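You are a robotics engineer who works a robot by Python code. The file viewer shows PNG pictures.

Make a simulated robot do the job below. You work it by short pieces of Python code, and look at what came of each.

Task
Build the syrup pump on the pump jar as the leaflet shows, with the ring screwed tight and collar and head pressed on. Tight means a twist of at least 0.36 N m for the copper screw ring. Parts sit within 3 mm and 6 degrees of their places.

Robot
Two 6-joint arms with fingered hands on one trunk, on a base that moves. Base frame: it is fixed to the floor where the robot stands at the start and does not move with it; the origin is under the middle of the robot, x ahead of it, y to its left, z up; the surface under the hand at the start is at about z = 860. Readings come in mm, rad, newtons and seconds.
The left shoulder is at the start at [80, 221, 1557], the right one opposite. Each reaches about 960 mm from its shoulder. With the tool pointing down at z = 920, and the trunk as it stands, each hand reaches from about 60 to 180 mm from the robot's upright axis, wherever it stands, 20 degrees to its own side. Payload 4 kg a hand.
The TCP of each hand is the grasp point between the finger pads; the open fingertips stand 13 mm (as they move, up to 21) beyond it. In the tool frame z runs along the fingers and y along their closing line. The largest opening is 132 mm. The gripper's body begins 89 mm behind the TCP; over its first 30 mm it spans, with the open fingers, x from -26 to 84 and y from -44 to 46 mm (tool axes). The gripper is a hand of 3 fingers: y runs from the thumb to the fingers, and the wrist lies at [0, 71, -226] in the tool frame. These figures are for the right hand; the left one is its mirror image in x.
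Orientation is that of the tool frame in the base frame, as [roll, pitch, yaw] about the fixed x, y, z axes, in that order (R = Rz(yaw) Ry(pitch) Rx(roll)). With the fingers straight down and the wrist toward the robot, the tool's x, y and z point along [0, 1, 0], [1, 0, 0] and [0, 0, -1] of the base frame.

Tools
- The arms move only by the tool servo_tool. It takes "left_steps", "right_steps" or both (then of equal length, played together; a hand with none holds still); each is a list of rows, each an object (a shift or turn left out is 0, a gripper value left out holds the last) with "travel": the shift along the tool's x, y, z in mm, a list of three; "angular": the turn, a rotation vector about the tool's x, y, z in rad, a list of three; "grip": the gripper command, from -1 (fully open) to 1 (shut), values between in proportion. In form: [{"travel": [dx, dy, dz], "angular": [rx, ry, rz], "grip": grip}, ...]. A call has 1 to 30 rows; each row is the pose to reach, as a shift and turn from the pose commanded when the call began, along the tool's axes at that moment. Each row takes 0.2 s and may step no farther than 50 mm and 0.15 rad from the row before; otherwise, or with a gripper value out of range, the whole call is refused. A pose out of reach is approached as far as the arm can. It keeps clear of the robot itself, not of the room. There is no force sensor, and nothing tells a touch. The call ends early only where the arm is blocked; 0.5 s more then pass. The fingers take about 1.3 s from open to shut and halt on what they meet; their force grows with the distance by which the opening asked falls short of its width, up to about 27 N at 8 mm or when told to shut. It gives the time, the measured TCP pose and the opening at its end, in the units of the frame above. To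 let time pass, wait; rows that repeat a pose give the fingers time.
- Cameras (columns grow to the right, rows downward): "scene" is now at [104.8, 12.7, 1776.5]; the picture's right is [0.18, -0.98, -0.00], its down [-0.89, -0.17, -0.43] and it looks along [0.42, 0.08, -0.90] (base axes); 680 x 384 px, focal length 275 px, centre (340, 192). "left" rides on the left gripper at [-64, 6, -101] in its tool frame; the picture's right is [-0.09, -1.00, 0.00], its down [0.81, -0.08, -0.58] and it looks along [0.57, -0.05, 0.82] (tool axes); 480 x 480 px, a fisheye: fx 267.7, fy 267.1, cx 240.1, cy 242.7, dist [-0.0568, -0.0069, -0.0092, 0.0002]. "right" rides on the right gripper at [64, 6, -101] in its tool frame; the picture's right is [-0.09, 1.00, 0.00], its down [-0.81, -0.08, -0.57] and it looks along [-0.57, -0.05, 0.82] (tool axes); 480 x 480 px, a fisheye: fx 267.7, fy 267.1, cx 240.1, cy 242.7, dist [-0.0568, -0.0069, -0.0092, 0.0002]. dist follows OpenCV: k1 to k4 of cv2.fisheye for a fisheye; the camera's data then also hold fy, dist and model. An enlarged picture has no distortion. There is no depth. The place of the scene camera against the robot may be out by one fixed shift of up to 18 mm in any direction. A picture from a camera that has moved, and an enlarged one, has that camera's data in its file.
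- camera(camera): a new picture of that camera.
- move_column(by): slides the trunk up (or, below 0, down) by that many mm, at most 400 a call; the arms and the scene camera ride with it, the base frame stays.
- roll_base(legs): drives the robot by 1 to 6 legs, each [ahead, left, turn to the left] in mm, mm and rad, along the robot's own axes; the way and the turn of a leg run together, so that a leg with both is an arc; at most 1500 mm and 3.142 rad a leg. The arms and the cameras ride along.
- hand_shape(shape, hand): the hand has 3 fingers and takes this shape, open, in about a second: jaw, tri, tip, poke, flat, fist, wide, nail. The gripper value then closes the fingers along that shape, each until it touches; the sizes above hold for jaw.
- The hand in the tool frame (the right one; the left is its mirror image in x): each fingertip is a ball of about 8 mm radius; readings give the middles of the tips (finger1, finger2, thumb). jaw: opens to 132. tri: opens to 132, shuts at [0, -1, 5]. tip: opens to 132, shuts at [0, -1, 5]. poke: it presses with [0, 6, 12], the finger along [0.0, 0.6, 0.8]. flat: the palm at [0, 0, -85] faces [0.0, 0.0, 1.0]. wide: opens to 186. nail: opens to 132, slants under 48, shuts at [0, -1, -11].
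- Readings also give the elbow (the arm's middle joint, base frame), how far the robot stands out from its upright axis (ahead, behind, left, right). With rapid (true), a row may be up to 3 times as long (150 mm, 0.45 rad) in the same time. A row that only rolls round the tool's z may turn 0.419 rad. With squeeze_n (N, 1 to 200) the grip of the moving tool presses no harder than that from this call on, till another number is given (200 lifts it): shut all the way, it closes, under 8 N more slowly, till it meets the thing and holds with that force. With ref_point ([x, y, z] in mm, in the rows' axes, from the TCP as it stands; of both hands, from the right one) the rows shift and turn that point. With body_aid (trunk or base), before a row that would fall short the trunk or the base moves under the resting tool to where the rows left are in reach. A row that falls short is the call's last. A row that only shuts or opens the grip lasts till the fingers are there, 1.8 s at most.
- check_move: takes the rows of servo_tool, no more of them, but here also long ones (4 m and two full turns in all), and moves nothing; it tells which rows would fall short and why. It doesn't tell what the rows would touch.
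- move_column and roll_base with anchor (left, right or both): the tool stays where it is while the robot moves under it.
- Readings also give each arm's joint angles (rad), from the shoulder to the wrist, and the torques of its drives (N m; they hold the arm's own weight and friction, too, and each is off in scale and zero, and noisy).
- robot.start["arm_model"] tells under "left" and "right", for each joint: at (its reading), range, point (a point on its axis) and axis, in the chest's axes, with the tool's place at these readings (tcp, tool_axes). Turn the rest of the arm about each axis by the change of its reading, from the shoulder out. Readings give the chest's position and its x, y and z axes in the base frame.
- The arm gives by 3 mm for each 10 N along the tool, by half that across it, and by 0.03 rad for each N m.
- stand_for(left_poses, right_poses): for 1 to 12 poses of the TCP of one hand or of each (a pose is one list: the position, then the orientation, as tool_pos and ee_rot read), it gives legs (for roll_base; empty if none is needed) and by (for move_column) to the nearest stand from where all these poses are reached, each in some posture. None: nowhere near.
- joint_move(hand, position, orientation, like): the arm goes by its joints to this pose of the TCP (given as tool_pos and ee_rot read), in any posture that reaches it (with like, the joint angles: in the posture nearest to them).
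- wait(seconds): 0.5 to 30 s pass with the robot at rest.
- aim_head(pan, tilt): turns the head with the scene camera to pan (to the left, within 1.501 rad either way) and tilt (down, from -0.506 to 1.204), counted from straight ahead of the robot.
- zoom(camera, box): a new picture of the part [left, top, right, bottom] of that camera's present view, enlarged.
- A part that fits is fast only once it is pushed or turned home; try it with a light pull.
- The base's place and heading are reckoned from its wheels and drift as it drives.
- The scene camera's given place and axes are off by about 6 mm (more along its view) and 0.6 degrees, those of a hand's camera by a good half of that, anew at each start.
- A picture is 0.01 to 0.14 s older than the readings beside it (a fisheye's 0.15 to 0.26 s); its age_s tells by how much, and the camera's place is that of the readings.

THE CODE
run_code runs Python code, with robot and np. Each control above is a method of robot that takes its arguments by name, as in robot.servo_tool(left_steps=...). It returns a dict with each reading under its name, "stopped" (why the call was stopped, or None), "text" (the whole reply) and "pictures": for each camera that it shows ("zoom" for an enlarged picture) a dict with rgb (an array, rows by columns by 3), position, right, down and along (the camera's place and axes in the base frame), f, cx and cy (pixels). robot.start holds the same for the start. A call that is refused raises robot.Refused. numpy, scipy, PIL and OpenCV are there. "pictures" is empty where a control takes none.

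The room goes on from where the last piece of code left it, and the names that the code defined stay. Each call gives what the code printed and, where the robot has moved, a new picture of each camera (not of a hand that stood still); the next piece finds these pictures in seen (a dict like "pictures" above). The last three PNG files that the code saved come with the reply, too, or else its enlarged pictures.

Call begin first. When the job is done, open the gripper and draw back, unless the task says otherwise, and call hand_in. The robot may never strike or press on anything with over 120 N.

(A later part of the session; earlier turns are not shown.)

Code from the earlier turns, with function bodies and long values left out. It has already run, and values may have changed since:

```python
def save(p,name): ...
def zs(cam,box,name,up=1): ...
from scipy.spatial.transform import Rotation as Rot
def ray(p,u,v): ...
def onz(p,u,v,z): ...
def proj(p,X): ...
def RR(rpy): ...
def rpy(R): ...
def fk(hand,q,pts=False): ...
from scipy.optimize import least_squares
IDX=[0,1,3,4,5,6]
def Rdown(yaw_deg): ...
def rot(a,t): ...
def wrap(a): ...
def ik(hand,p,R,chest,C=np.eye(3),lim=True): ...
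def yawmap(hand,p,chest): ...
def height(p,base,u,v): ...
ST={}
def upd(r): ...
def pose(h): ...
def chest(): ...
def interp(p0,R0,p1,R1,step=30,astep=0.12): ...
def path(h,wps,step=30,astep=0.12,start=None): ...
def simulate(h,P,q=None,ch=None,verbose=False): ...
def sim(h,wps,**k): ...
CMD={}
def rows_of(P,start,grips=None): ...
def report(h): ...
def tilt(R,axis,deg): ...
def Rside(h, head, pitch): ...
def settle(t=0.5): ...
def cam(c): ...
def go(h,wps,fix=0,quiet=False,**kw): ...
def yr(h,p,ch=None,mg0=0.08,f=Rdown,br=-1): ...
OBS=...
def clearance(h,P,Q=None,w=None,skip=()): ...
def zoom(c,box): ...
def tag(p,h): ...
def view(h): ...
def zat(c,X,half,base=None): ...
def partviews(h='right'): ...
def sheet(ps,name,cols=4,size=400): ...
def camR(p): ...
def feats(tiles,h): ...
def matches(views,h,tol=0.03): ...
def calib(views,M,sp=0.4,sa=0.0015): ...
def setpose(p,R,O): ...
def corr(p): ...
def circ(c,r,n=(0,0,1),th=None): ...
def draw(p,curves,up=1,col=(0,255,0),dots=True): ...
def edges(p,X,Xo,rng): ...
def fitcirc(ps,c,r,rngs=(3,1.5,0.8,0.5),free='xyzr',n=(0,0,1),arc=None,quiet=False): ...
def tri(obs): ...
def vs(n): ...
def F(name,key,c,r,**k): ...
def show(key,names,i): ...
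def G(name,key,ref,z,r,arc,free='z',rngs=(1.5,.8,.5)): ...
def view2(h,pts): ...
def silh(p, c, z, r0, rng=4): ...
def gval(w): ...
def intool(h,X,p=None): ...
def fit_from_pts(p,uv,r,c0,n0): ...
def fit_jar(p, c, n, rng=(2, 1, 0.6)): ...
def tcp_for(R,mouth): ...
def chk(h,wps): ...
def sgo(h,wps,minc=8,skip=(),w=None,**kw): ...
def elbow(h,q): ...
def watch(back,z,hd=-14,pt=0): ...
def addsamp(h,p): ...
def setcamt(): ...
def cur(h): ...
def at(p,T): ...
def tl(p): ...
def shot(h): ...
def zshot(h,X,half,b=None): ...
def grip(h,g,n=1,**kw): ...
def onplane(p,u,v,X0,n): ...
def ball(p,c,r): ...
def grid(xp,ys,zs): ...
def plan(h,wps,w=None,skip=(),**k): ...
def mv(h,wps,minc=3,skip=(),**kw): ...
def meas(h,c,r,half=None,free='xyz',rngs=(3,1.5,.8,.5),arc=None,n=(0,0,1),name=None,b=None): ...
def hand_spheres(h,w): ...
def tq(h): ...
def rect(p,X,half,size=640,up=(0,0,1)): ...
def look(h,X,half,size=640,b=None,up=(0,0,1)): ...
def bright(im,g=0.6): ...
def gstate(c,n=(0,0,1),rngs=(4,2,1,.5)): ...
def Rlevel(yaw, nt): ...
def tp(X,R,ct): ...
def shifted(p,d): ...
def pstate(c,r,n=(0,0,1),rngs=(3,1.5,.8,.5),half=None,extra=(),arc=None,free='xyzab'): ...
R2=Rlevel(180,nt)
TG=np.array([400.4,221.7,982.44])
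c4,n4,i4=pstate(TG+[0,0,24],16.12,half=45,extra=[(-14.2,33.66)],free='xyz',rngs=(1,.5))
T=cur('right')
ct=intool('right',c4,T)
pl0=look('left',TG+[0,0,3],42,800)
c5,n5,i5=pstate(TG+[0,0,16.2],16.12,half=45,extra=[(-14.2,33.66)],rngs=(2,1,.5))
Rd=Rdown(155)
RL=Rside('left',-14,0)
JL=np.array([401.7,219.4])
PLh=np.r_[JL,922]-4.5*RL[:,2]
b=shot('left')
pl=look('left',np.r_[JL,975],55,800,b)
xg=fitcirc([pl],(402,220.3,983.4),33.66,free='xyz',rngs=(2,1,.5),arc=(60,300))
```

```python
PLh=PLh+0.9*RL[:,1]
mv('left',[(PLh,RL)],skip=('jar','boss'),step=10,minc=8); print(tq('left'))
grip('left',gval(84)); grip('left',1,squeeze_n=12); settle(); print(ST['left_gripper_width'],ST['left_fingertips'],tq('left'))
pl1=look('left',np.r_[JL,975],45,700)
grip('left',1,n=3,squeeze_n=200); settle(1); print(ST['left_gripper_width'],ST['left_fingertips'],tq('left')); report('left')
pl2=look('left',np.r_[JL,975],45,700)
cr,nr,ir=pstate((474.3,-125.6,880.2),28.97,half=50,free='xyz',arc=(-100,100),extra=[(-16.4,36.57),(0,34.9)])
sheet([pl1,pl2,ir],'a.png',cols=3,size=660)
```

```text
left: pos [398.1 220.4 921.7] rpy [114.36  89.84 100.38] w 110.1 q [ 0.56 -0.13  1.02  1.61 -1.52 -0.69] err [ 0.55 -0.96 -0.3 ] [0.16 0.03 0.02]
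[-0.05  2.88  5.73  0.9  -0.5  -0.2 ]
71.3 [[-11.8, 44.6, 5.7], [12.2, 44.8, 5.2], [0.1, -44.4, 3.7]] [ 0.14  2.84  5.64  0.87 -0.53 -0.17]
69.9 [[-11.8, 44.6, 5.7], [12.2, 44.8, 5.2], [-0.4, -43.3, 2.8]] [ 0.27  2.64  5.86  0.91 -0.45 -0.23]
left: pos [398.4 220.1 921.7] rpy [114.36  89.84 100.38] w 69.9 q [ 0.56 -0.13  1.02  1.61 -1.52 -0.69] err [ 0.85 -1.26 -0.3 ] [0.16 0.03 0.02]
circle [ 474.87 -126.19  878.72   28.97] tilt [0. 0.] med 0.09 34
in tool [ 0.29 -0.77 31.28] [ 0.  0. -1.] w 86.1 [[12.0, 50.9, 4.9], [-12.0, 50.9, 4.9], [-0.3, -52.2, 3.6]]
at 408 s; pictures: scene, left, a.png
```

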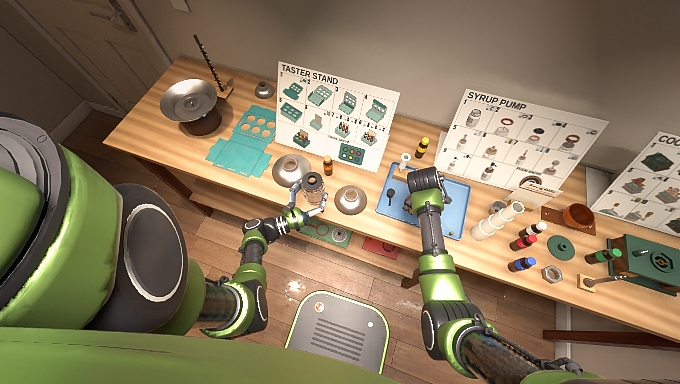

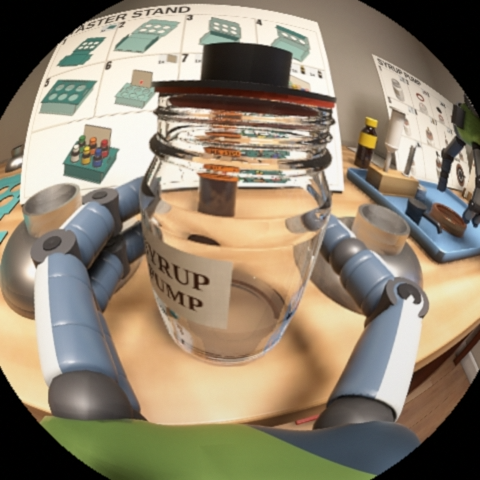

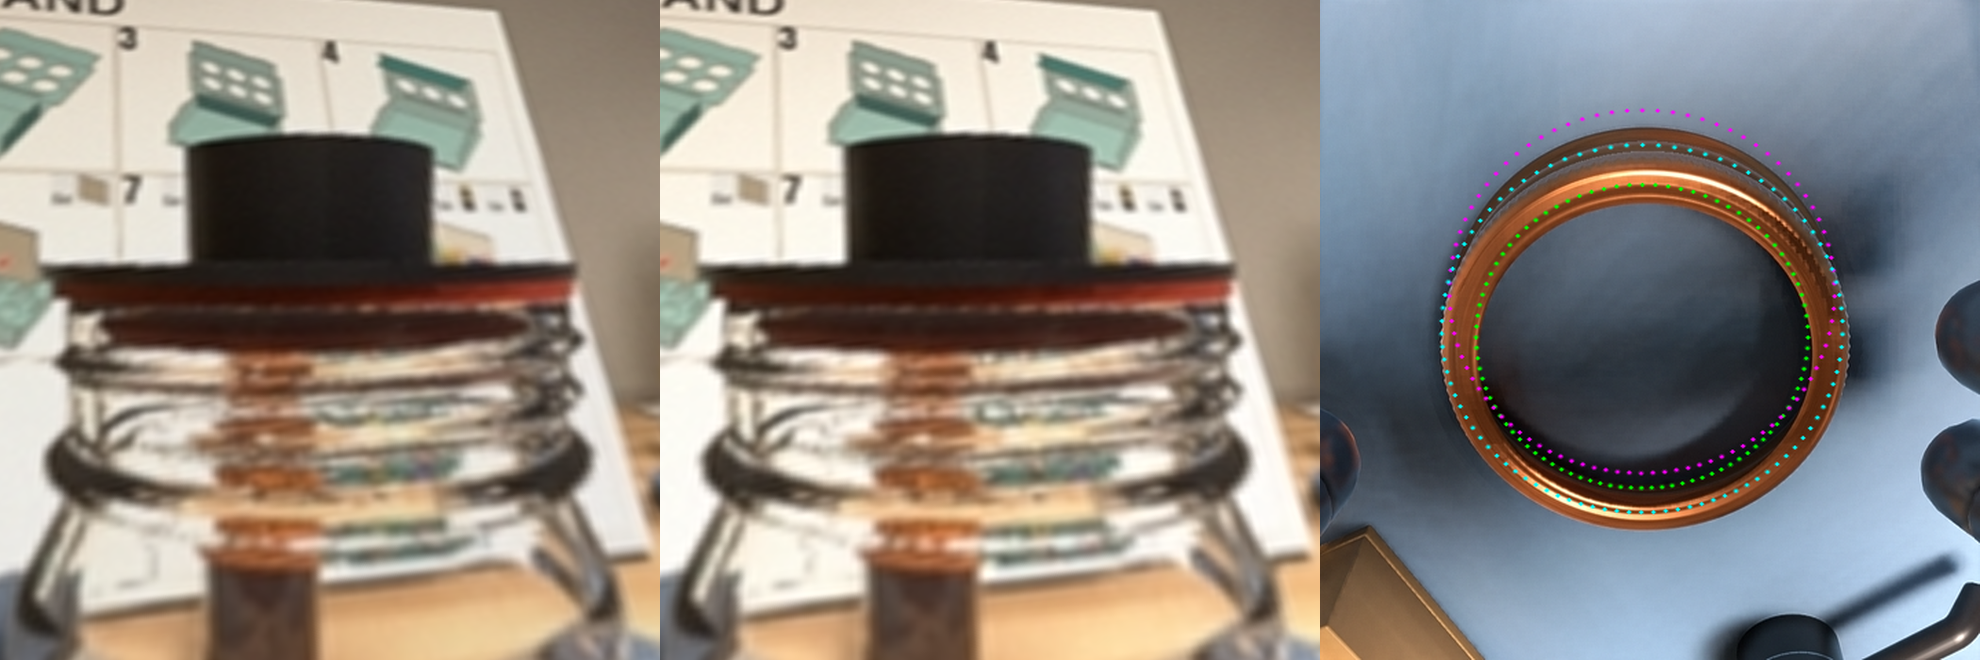

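```python
def fitmodel(ps,c,model,n=(0,0,1),free='xyz',rngs=(2,1,.5),quiet=False):
    # model: list of (dz, r, arc) circles on one axis; arc in degrees from the side that faces the camera
    x=np.r_[c,n[0]/n[2],n[1]/n[2]].astype(float); idx=[i for i,k in enumerate('xyzab') if k in free]
    def C_(z,dz,r,th):
        nn=np.array([z[3],z[4],1]); nn/=np.linalg.norm(nn); return circ(z[:3]+dz*nn,r,nn,th)
    for rg in rngs:
        obs=[]
        for p in ps:
            d=p['position']-x[:3]; a0=np.arctan2(d[1],d[0]); sc=p['f']/max(-d@p['along'],20)
            for dz,r,arc in model:
                arc=(0,359) if arc is None else arc
                th=a0+np.radians(np.linspace(arc[0],arc[1],int((arc[1]-arc[0])/3)))
                e,n2,ok=edges(p,C_(x,dz,r,th),C_(x,dz,r+.1,th),max(rg*sc,1.5))
                if ok.any(): obs.append((p,dz,r,th[ok],e[ok],n2[ok],sc))
        def f(y):
            z=x.copy(); z[idx]=y
            return np.concatenate([((proj(p,C_(z,dz,r,th))-e)*n2).sum(1)/sc for p,dz,r,th,e,n2,sc in obs])
        s=least_squares(f,x[idx],loss='cauchy',f_scale=max(rg/5,0.12)); x[idx]=s.x
    nn=np.array([x[3],x[4],1]); nn/=np.linalg.norm(nn)
    if not quiet: print('fit',x[:3],'tilt',np.degrees(x[3:]),'med',np.median(np.abs(s.fun)).round(2),len(s.fun))
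    return x[:3].copy(),nn
def dmodel(p,c,n,model): return draw(p,[circ(c+dz*n,r,n) for dz,r,a in model])
def mstate(c,model,half,n=(0,0,1),free='xyz',rngs=(2,1,.5),h='right'):
    p=zshot(h,c,half); c,n=fitmodel([p],c,model,n,free,rngs); T=cur(h)
    print('  in tool',intool(h,c,T),n@T[1],'w',ST[h+'_gripper_width']); return c,n,dmodel(p,c,n,model)
RING=[(0,28.97,(-80,80)),(-16.35,36.57,(-60,60)),(-0.15,34.89,(115,245))]
cr,nr,ir=mstate((475.5,-124.5,882),RING,50,rngs=(2.5,1.5,.8,.5))
sheet([ir],'a.png',cols=1,size=700)
```

```text
fit [ 475.39 -124.29  882.23] tilt [0. 0.] med 0.05 111
  in tool [-1.65 -0.44 27.77] [ 0.  0. -1.] w 86.1
at 408 s; pictures: a.png
```

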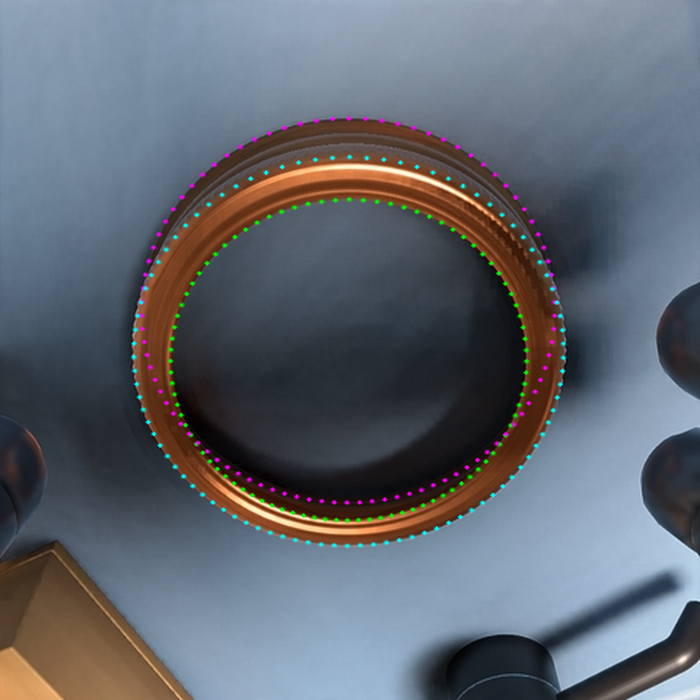

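```python
P=cr-Rd@np.array([0.6,-0.7,-2.0])
mv('right',[(P+[0,0,10],Rd)],step=6); print(tq('right'))
cr,nr,i0=mstate(cr,RING,50); P=cr-Rd@np.array([0.6,-0.7,-2.0])
mv('right',[(P,Rd)],step=3,skip=('ring','table')); print(tq('right'))
c1,n1,i1=mstate(cr,RING,50)
grip('right',gval(73),squeeze_n=12); grip('right',1); settle(); print(ST['right_fingertips'])
c2,n2,i2=mstate(c1,RING,50,free='xyzab')
del OBS['ring']
mv('right',[(P+[0,0,14],Rd)],step=4)
c3,n3,i3=mstate(c2+[0,0,14],RING,50,free='xyzab')
sheet([i1,i2,i3],'a.png',cols=3,size=640)
```

```text
right: pos [ 474.2 -123.3  889.9] rpy [ 179.97   -0.06 -114.71] w 86.1 q [-0.3   0.13  1.37 -0.53 -1.01 -2.24] err [-0.81  0.15 -0.33] [-0.04  0.05  0.29]
[ 0.91 10.11  6.8   0.03  0.09  0.29]
fit [ 476.19 -125.1   881.53] tilt [0. 0.] med 0.04 111
  in tool [ 1.01 -1.76  8.7 ] [ 0.  0. -1.] w 86.1
right: pos [ 477.  -125.6  879.1] rpy [ 179.97   -0.06 -114.71] w 86.1 q [-0.3   0.14  1.33 -0.54 -0.98 -2.22] err [ 1.2  -1.34 -0.43] [-0.04  0.05  0.29]
[ 0.97  9.92  6.53 -0.1  -0.01  0.23]
fit [ 475.14 -124.87  881.33] tilt [0. 0.] med 0.05 104
  in tool [ 0.83  0.35 -1.8 ] [ 0.  0. -1.] w 86.1
[[11.6, 41.0, 5.2], [-12.2, 40.5, 5.8], [0.0, -40.5, 3.7]]
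fit [ 475.84 -125.05  881.83] tilt [-0.5  -0.11] med 0.04 108
  in tool [ 0.7  -0.37 -2.31] [ 0.01  0.01 -1.  ] w 65.1
right: pos [ 477.  -124.   892.8] rpy [ 179.97   -0.06 -114.71] w 65.1 q [-0.3   0.14  1.37 -0.53 -1.02 -2.24] err [ 1.2   0.26 -0.73] [-0.04  0.05  0.29]
fit [ 475.85 -125.13  895.95] tilt [-0.28 -0.03] med 0.04 108
  in tool [ 0.77 -0.4  -2.42] [ 0.  0. -1.] w 65.1
at 416 s; pictures: scene, right, a.png
```

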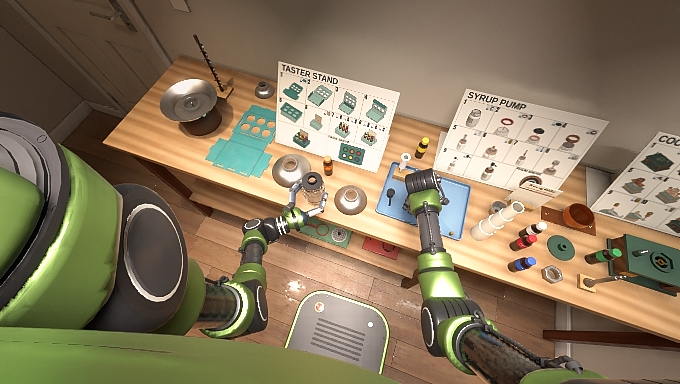

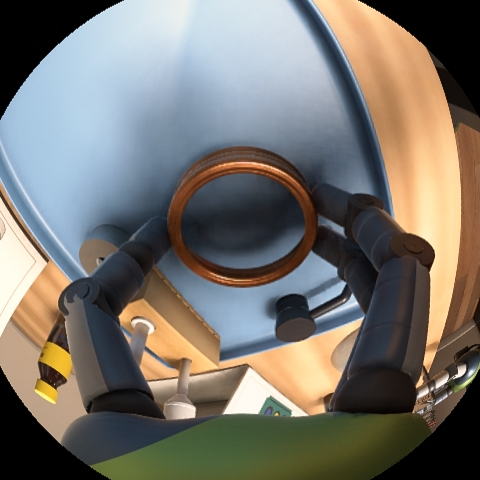

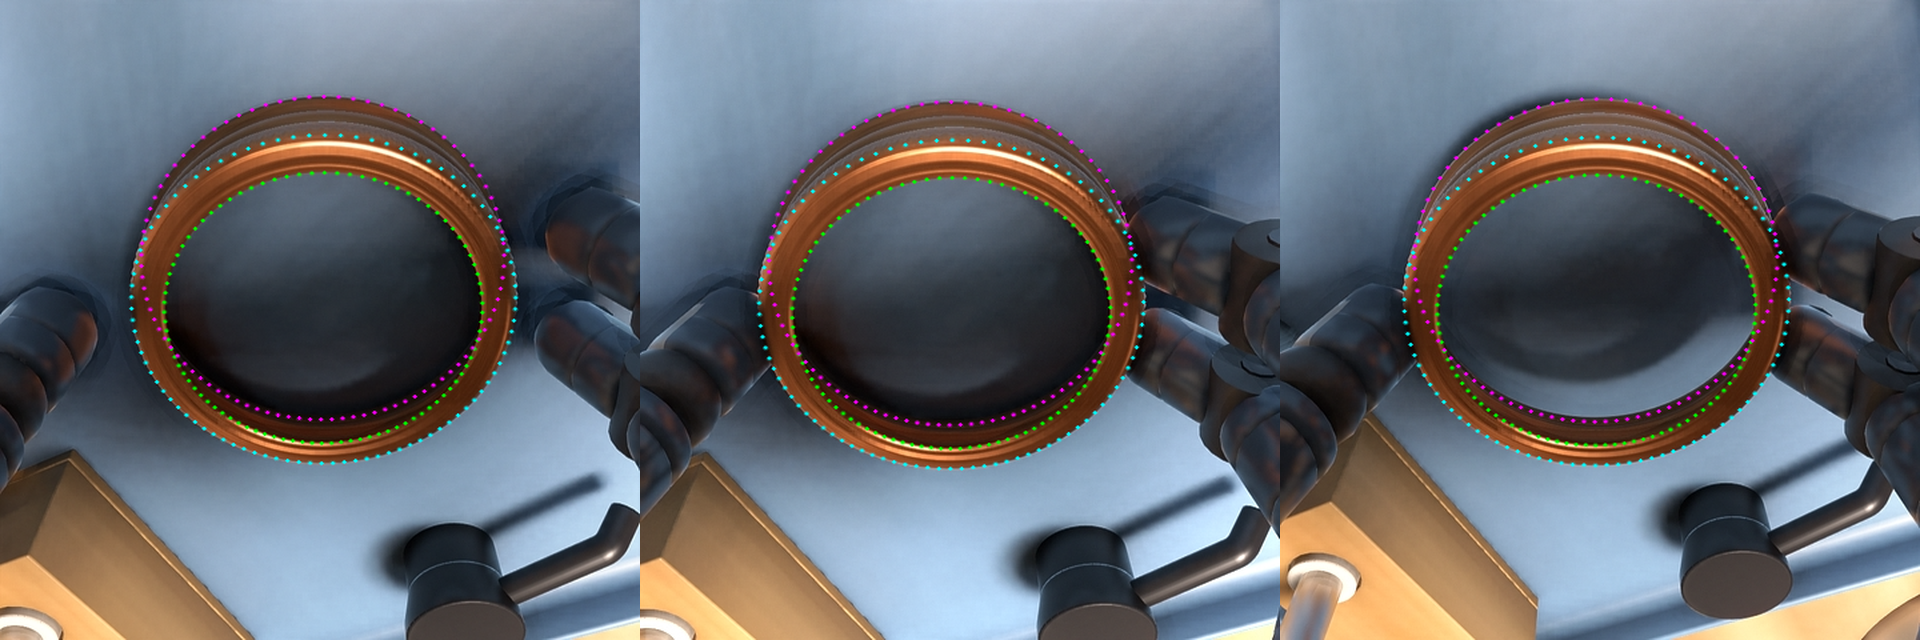

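```python
T=cur('right'); ct=intool('right',c3,T); nt=np.array([0,0,-1.])
print(yr('right',(400,221,985)),yr('right',(400,221,1030)))
R2=Rdown(205)
mv('right',[tp((470,-120,960),Rd,ct),tp((420,-20,1010),Rdown(175),ct),tp((400,110,1040),Rdown(195),ct),tp((400.5,221,1035),R2,ct)],step=18,astep=0.07,minc=10)
c4,n4,i4=mstate((400.5,221,1035),RING,50,free='xyzab',rngs=(1,.5))
LID=[(0,16.12,None),(-14.3,33.66,(-100,100))]
cl,nl,il=mstate((400.5,222,999),LID,48,rngs=(2.5,1,.5))
pl=look('left',(401,220,995),45,700)
sheet([i4,il,pl],'a.png',cols=3,size=660)
```

```text
[[105, 215], [240, 350]] [[110, 215], [240, 345]]
right: pos [ 401.1  220.9 1032.1] rpy [-179.97   -0.06  -64.92] w 65.0 q [-0.89  0.42  1.38 -0.31 -1.17 -2.66] err [ 1.29 -0.62 -0.48] [-0.04 -0.06  0.08]
fit [ 400.43  221.09 1034.86] tilt [-0.25 -0.76] med 0.03 91
  in tool [ 0.65 -0.38 -2.28] [ 0.01  0.01 -1.  ] w 65.0
fit [399.4  224.14 998.8 ] tilt [0. 0.] med 0.03 136
  in tool [-2.54 -0.73 33.78] [ 0.  0. -1.] w 65.0
at 423 s; pictures: scene, right, a.png
```

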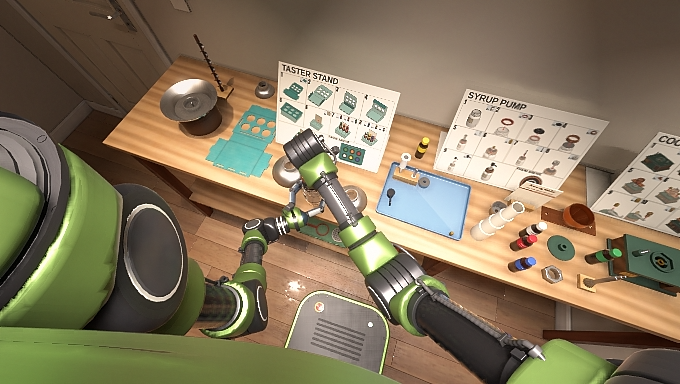

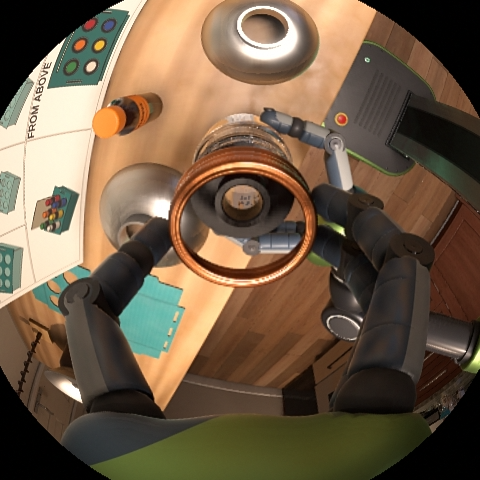

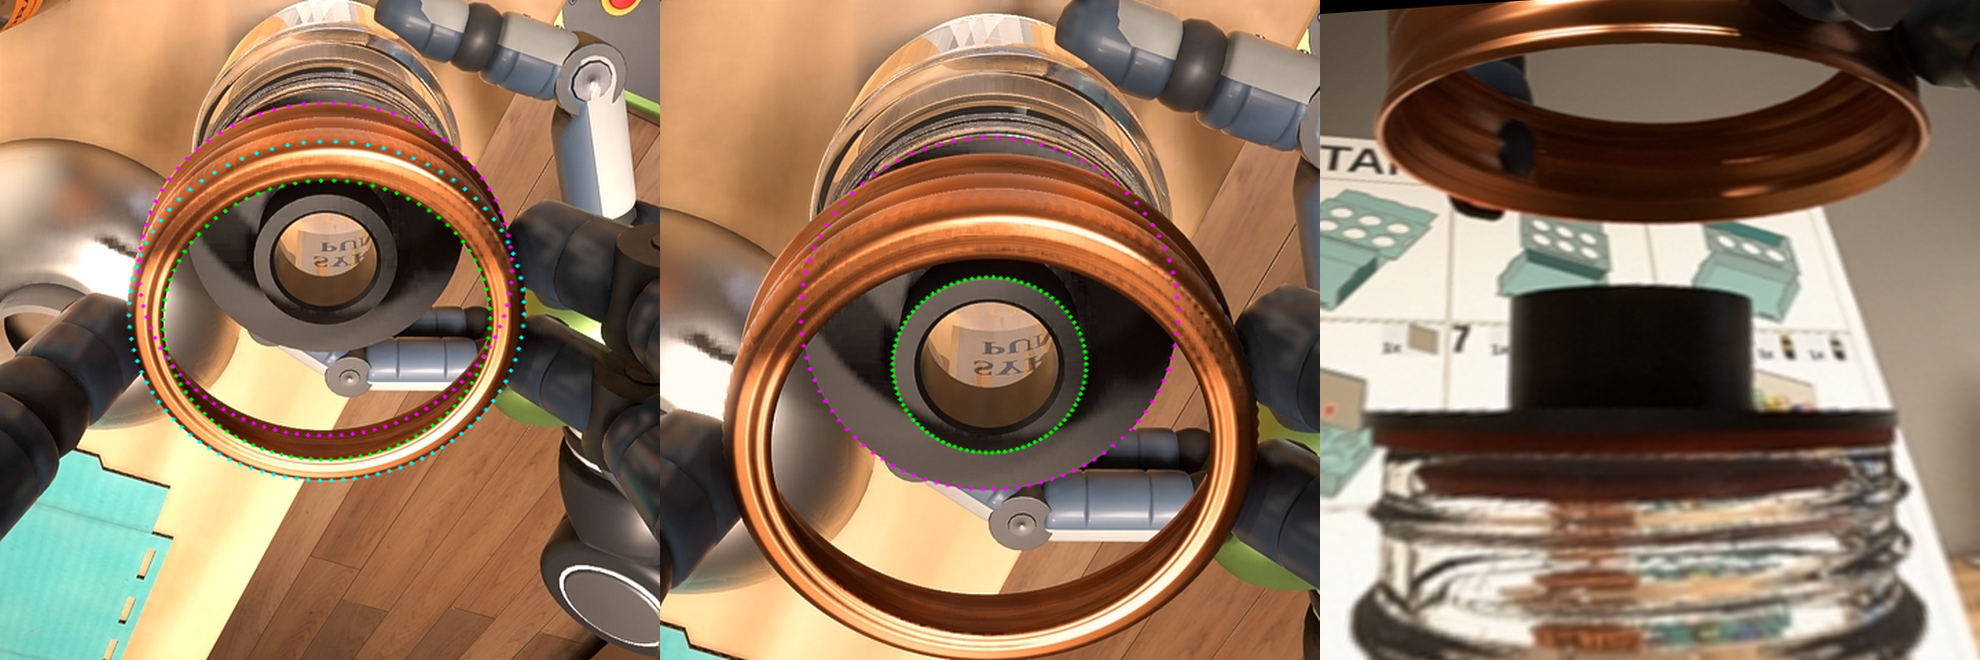

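```python
T=cur('right'); ct=intool('right',c4,T)
TG=np.array([399.4,223.7,0])
mv('right',[tp(TG+[0,0,1025],R2,ct),tp(TG+[0,0,1004],R2,ct)],step=6,skip=('jar','boss')); print(tq('right'))
c4,n4,i4=mstate(TG+[0,0,1004],RING,50,free='xyzab',rngs=(1,.5))
cl,nl,il=mstate(cl,[(0,16.12,None),(0,12.3,(-80,80))],30,rngs=(2,1,.5))
pl=look('left',(401,220,985),42,700)
sheet([i4,il,pl],'a.png',cols=3,size=660)
```

```text
right: pos [ 398.3  224.3 1001.1] rpy [-179.97   -0.06  -64.92] w 65.0 q [-0.89  0.42  1.3  -0.33 -1.09 -2.62] err [-0.48  0.17 -0.62] [-0.04 -0.06  0.08]
[ 0.34 16.26  6.74  0.08  0.12  0.26]
fit [ 399.25  223.15 1004.59] tilt [-1.07 -0.66] med 0.05 90
  in tool [ 1.09 -0.01 -2.87] [ 0.    0.02 -1.  ] w 65.0
fit [399.84 224.09 999.25] tilt [0. 0.] med 0.03 142
  in tool [ 0.48 -0.94  2.47] [ 0.  0. -1.] w 65.0
at 425 s; pictures: scene, right, a.png
```

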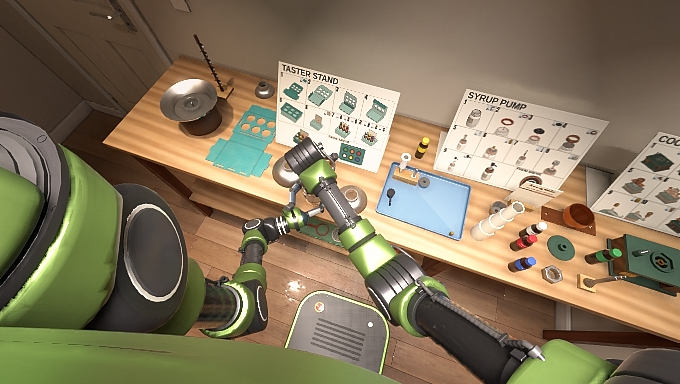

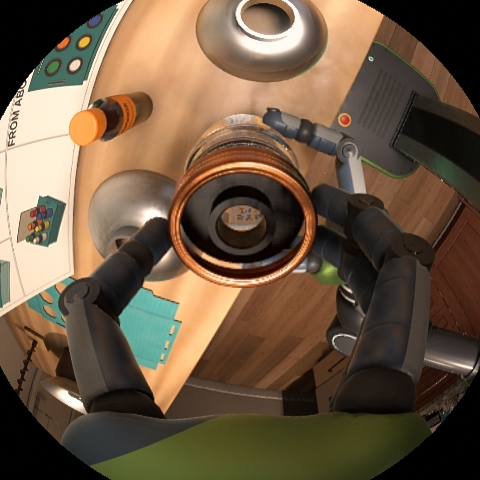

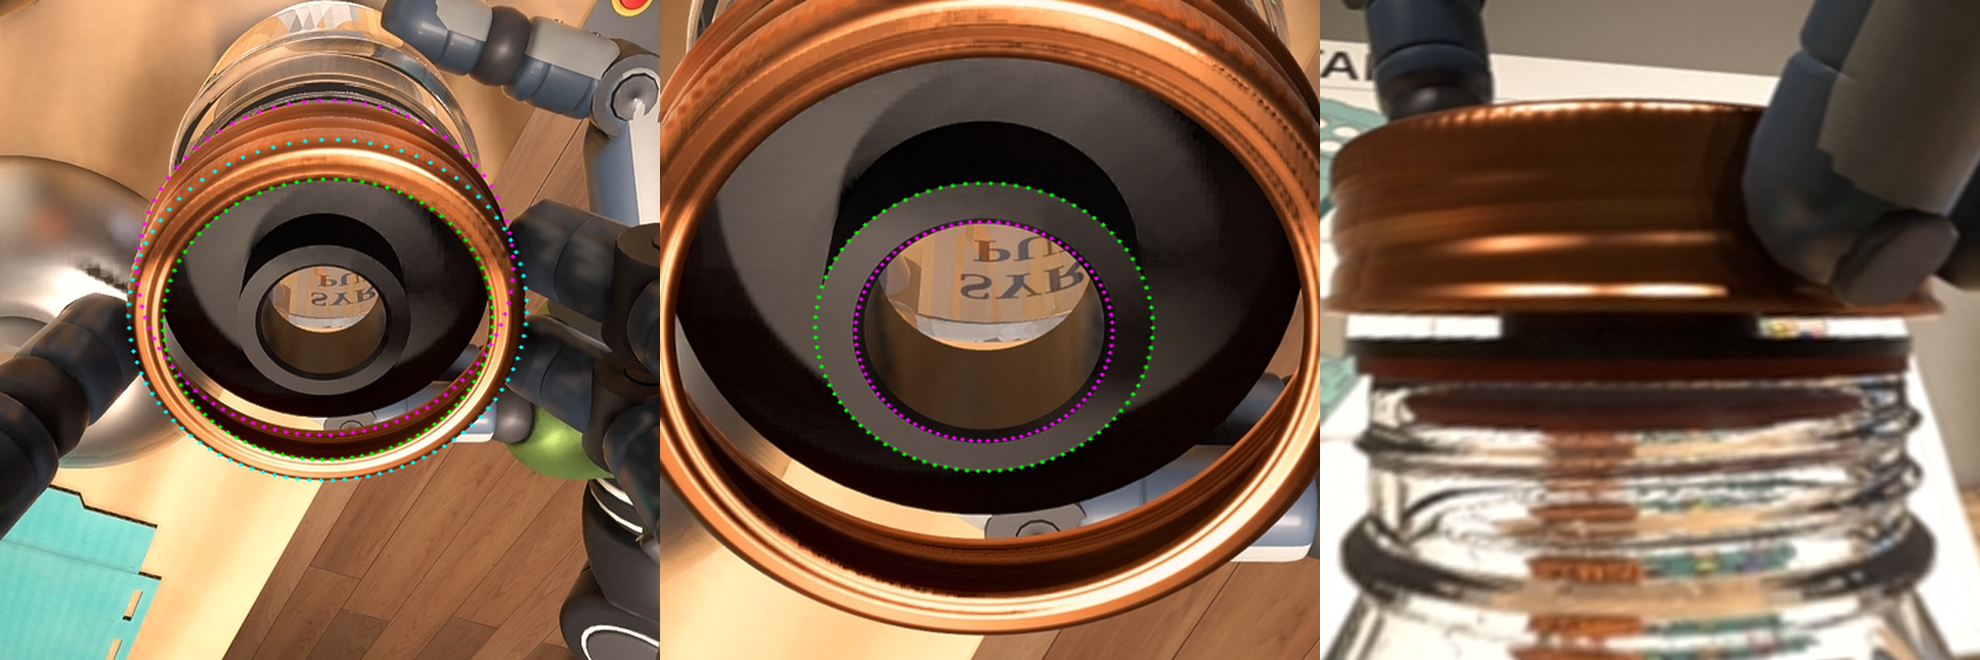

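```python
BOSS=[(0,16.12,None),(0,12.3,(-80,80))]
def jac(h):
    q=np.array(ST[h+'_joint angles']); p0,R0=fk(h,q); Jm=[]
    for i in IDX:
        d=q.copy(); d[i]+=1e-5; p1,R1=fk(h,d); Jm.append(np.r_[(p1-p0)/1e-2,Rot.from_matrix(R1@R0.T).as_rotvec()/1e-5])
    return np.array(Jm)
SIG=np.array([.35,.5,.35,.07,.07,.035])
def tqavg(h,n=3):
    a=[tq(h)]
    for i in range(n-1): settle(); a.append(tq(h))
    return np.mean(a,0)
def force(h,t0,t=None):
    # force of the world on the hand (base axes), from the change of the drives' torques
    t=tq(h) if t is None else t
    return -np.linalg.lstsq(jac(h)[:,:3]/SIG[:,None],(t-t0)/SIG,rcond=None)[0]
def ringstate(show=False):
    global cl,ct,nt
    T=cur('right'); p=zshot('right',T[0]+T[1]@ct,48)
    c,n=fitmodel([p],T[0]+T[1]@ct,RING,T[1]@nt,'xyzab',(1.5,.8,.5),quiet=True); ct=intool('right',c,T); nt=n@T[1]
    cl,_=fitmodel([p],cl,BOSS,(0,0,1),'xyz',(2.5,1,.5),quiet=True)
    print(f"   ring in tool {ct} tilt {np.degrees(n[:2])} boss {cl} ring-boss {c-cl} w {ST['right_gripper_width']}")
    return draw(p,[circ(c,28.97,n),circ(cl,16.12)])
T=cur('right'); ct=intool('right',c4,T); nt=n4@T[1]; R2=Rlevel(205,nt)
TG=np.array([399.8,223.8,0]); ct0=ct.copy()
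mv('right',[tp(TG+[0,0,1003],R2,ct0)],step=3,skip=('jar','boss'),quiet=True); t0=tqavg('right'); im=ringstate()
for z in (1000,998,996,994.5,993,991.5,990):
    mv('right',[tp(TG+[0,0,z],R2,ct0)],step=2,skip=('jar','boss'),quiet=True); F_=force('right',t0,tqavg('right',2)); print(z,F_); im=ringstate()
    if F_[2]>3.5 or cl[2]<997.8: break
pl=look('left',(401,220,980),42,700)
sheet([im,pl],'a.png',cols=2,size=700)
```

```text
ring in tool [ 0.96  0.01 -2.32] tilt [ 0.26 -0.87] boss [399.27 224.74 999.78] ring-boss [ 0.45 -0.83  2.67] w 65.0
1000 [-0.05  0.27  0.88]
   ring in tool [ 0.99 -0.03 -2.36] tilt [ 0.29 -0.81] boss [399.62 224.75 999.45] ring-boss [ 0.16 -0.85  0.04] w 65.0
998 [-0.1  -0.02  0.43]
   ring in tool [ 0.85 -0.08 -2.04] tilt [ 0.56 -1.15] boss [400.16 224.21 999.96] ring-boss [-0.4  -0.18 -2.8 ] w 65.0
996 [-0.17 -0.02  1.19]
   ring in tool [ 1.24 -0.11 -2.74] tilt [ 0.37 -0.47] boss [399.87 224.43 999.92] ring-boss [ 0.09 -0.73 -4.06] w 65.0
994.5 [-0.14  0.17  0.36]
   ring in tool [ 1.22 -0.58 -2.23] tilt [ 0.43 -0.55] boss [400.7  224.05 999.18] ring-boss [-0.33 -0.14 -5.34] w 58.5
993 [-0.47 -0.65  0.34]
   ring in tool [ 1.14 -1.01 -1.68] tilt [ 1.28 -0.16] boss [400.63 224.65 999.74] ring-boss [ 0.08 -0.49 -7.96] w 58.6
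991.5 [-1.15 -0.6   3.03]
   ring in tool [ 1.27 -0.95 -2.01] tilt [ 1.84 -1.14] boss [400.67 224.95 999.44] ring-boss [ 0.04 -0.93 -8.82] w 58.5
990 [-1.78 -0.62  4.66]
   ring in tool [ 1.28 -0.87 -2.21] tilt [ 1.86 -1.07] boss [400.49 225.   997.95] ring-boss [ 0.16 -1.01 -8.63] w 58.3
at 439 s; pictures: scene, right, a.png
```

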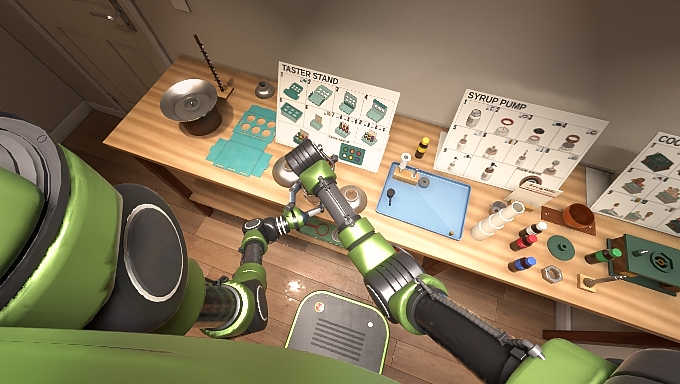

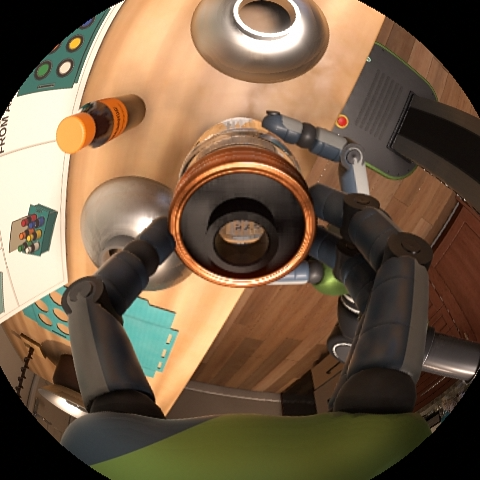

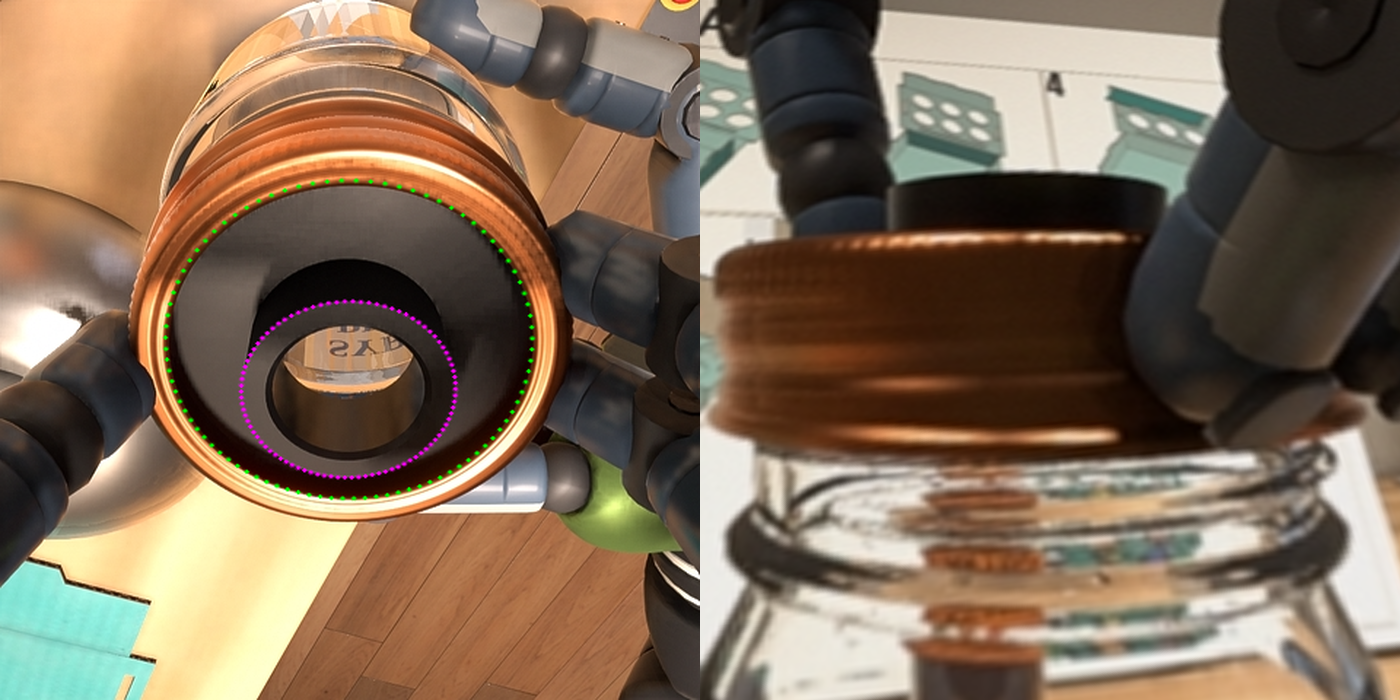

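```python
print(ST['right_fingertips'],ST['left_fingertips'],ST['left_gripper_width'])
mv('right',[tp(TG+[0,0,991],R2,ct0)],step=2,skip=('jar','boss'),quiet=True)
t,R=cur('right'); b=shot('right')
pa=look('right',t+R@np.array([0,-37,3]),16,600,b,up=-R[:,2]); pb=look('right',t+R@np.array([0,37,3]),22,600,b,up=-R[:,2])
for w in (64,70,80): grip('right',gval(w)); settle(); print(w,ST['right_gripper_width'],ST['right_fingertips'])
im=ringstate()
pl=look('left',(401,220,980),45,600)
pa['rgb']=bright(pa['rgb']); pb['rgb']=bright(pb['rgb'])
sheet([pa,pb,im,pl],'a.png',cols=2,size=640)
```

```text
[[11.8, 38.1, 5.0], [-12.2, 36.7, 5.2], [0.2, -38.4, 4.4]] [[-11.8, 44.6, 5.7], [12.2, 44.8, 5.2], [-0.4, -43.3, 2.8]] 69.8
64 63.7 [[12.5, 40.4, 4.6], [-11.8, 40.6, 4.7], [0.3, -40.3, 4.3]]
70 69.3 [[12.6, 42.6, 5.4], [-12.8, 43.5, 5.4], [-0.9, -43.9, 3.6]]
80 77.7 [[12.5, 48.4, 5.6], [-12.0, 47.8, 5.0], [0.3, -48.8, 3.9]]
   ring in tool [ 1.76 -0.31 -2.96] tilt [ 1.77 -1.25] boss [400.24 224.3  999.85] ring-boss [ 0.11 -0.98 -8.76] w 77.7
at 443 s; pictures: scene, right, a.png
```

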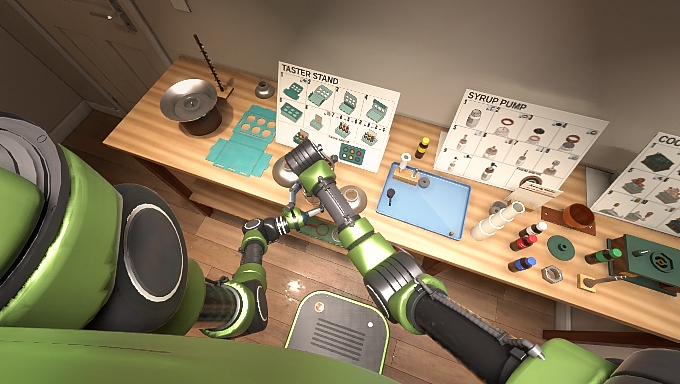

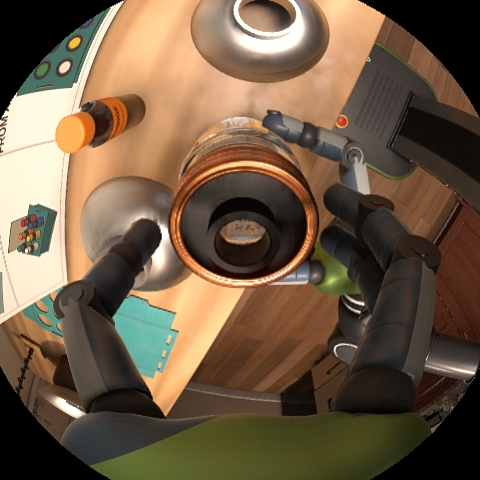

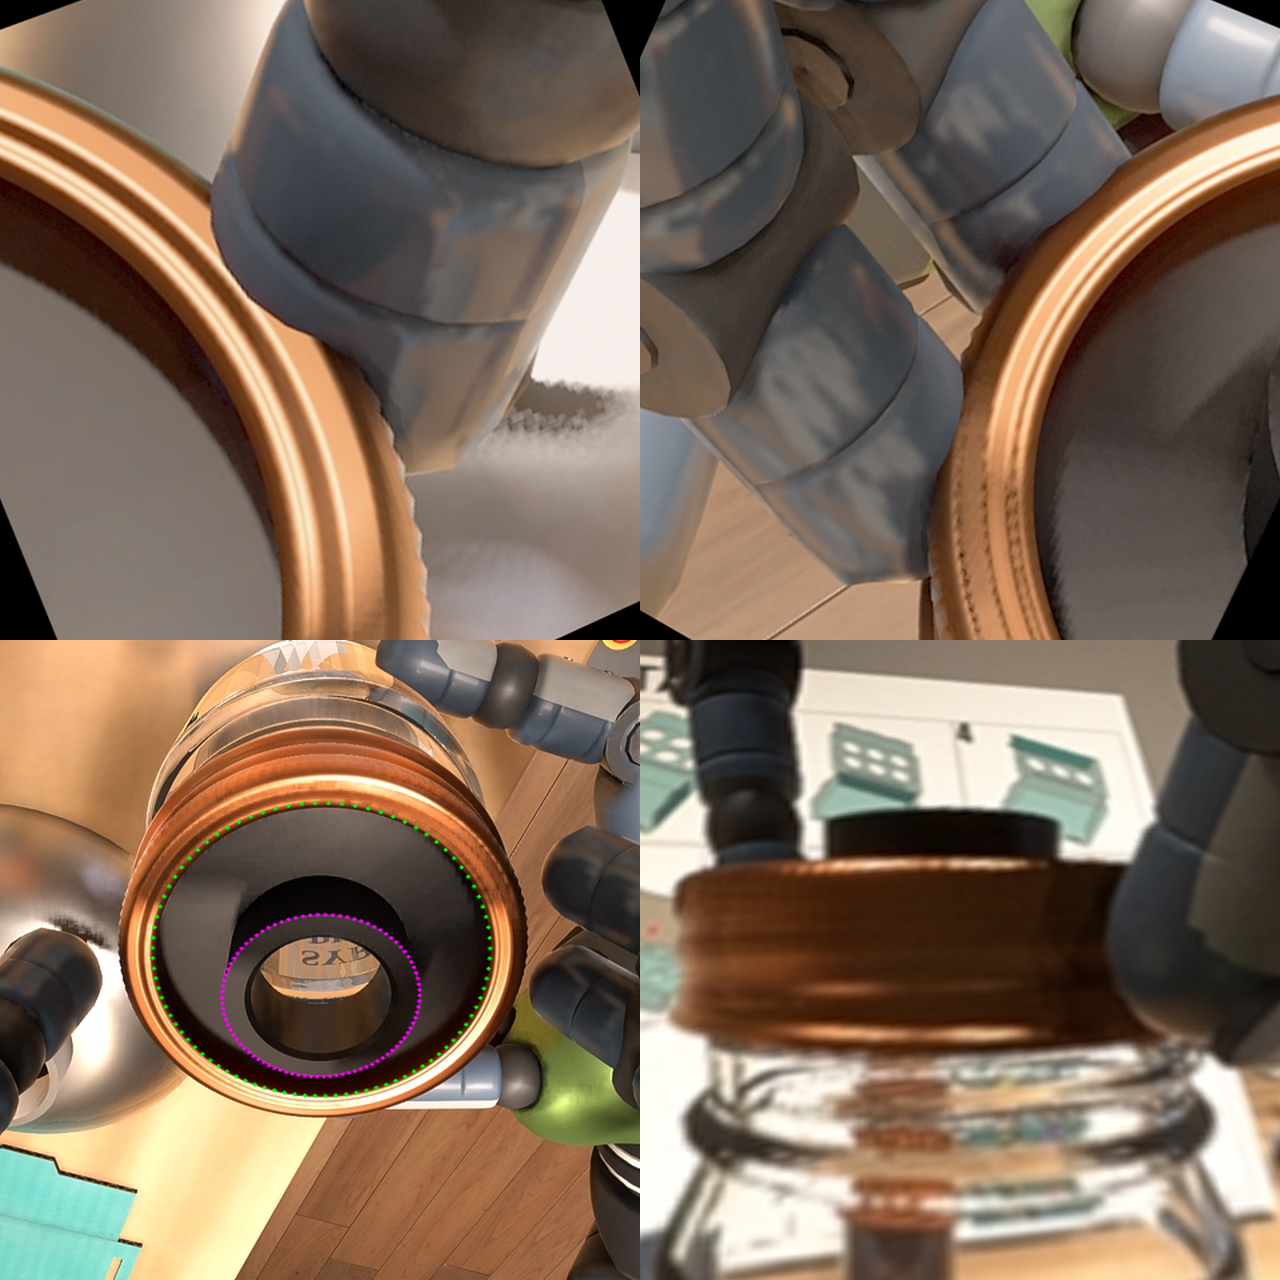

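```python
T=cur('right'); RC=T[0]+T[1]@ct; print(RC)
R2=Rdown(205); GT=np.array([0.7,-0.4,-1.0])
mv('right',[tp(RC,R2,GT)],step=2,skip=('jar','boss'),quiet=True); ct=GT.copy()
for sq in (4,12,25):
    grip('right',gval(76)); grip('right',1,squeeze_n=sq); settle(); print(sq,ST['right_gripper_width'],ST['right_fingertips']); im=ringstate()
sheet([im],'a.png',cols=1,size=640)
```

```text
[400.36 223.32 991.08]
4 61.4 [[11.5, 40.7, 4.8], [-11.7, 40.5, 5.0], [-0.1, -39.0, 3.7]]
   ring in tool [ 0.66 -0.5  -1.59] tilt [ 1.05 -0.74] boss [400.29 224.88 999.66] ring-boss [ 0.14 -1.48 -7.98] w 61.4
12 60.7 [[12.0, 38.8, 5.0], [-12.8, 39.6, 5.2], [0.5, -38.3, 3.9]]
   ring in tool [ 0.58 -0.71 -1.43] tilt [ 1.26 -0.82] boss [400.03 224.75 999.66] ring-boss [ 0.57 -1.19 -8.15] w 60.7
25 58.9 [[11.7, 39.1, 4.8], [-12.3, 38.8, 4.8], [-0.2, -37.2, 3.1]]
   ring in tool [ 0.54 -0.12 -1.67] tilt [ 0.99 -1.02] boss [ 399.25  224.36 1000.  ] ring-boss [ 0.79 -1.02 -8.25] w 58.9
at 452 s; pictures: scene, right, a.png
```

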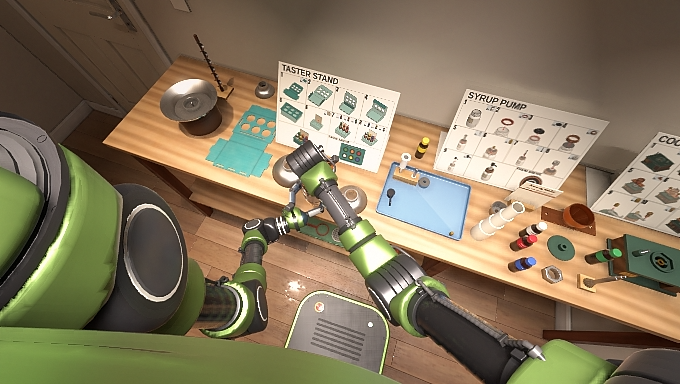

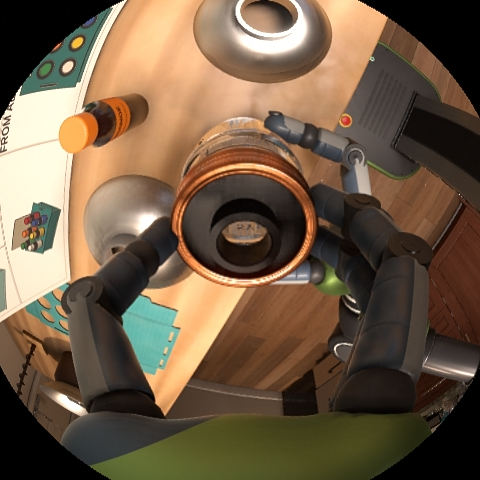

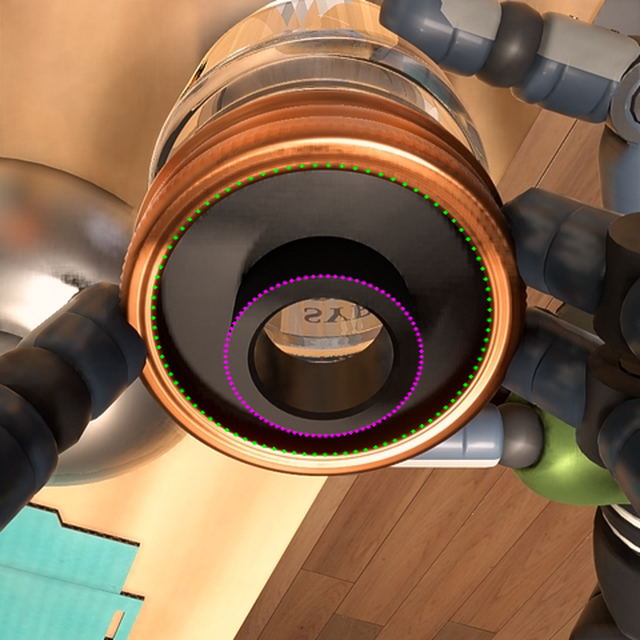

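```python
for dz in (-3,-6,2.5,4):
    grip('right',gval(76),squeeze_n=4)
    mv('right',[tp(RC+[0,0,dz],R2,GT)],step=2,skip=('jar','boss'),quiet=True); ct=GT+[0,0,dz]
    grip('right',1); settle(); print(dz,ST['right_gripper_width'],ST['right_fingertips']); im=ringstate()
grip('right',gval(76)); settle(); im=ringstate()
sheet([im],'a.png',cols=1,size=640)
```

```text
-3 66.5 [[11.7, 40.9, 4.7], [-12.0, 42.1, 4.2], [-0.6, -42.1, 3.7]]
   ring in tool [ 0.34 -0.59 -5.24] tilt [ 0.73 -0.45] boss [399.6  225.14 999.93] ring-boss [ 0.78 -1.41 -7.6 ] w 66.5
-6 66.4 [[12.2, 41.6, 5.9], [-11.7, 42.3, 4.7], [0.2, -41.2, 4.6]]
   ring in tool [ 0.89  0.01 -8.24] tilt [ 0.59 -0.64] boss [ 399.24  224.27 1000.09] ring-boss [ 0.82 -1.3  -7.77] w 66.4
2.5 65.9 [[11.6, 42.5, 5.0], [-12.8, 44.1, 5.1], [0.3, -40.7, 3.9]]
   ring in tool [ 0.29 -0.03  1.45] tilt [-1.61 -0.83] boss [ 398.84  224.14 1000.8 ] ring-boss [ 1.01 -0.61 -9.66] w 65.9
4 66.2 [[12.2, 42.3, 4.8], [-12.4, 41.7, 6.3], [-0.5, -41.3, 3.4]]
   ring in tool [ 0.41 -0.16  2.97] tilt [-0.4  -0.78] boss [399.04 224.52 999.46] ring-boss [ 0.98 -1.04 -8.35] w 66.2
   ring in tool [0.62 0.22 2.96] tilt [ 1.45 -0.89] boss [398.86 224.02 999.5 ] ring-boss [ 0.9  -0.89 -8.37] w 77.3
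at 470 s; pictures: scene, right, a.png
```

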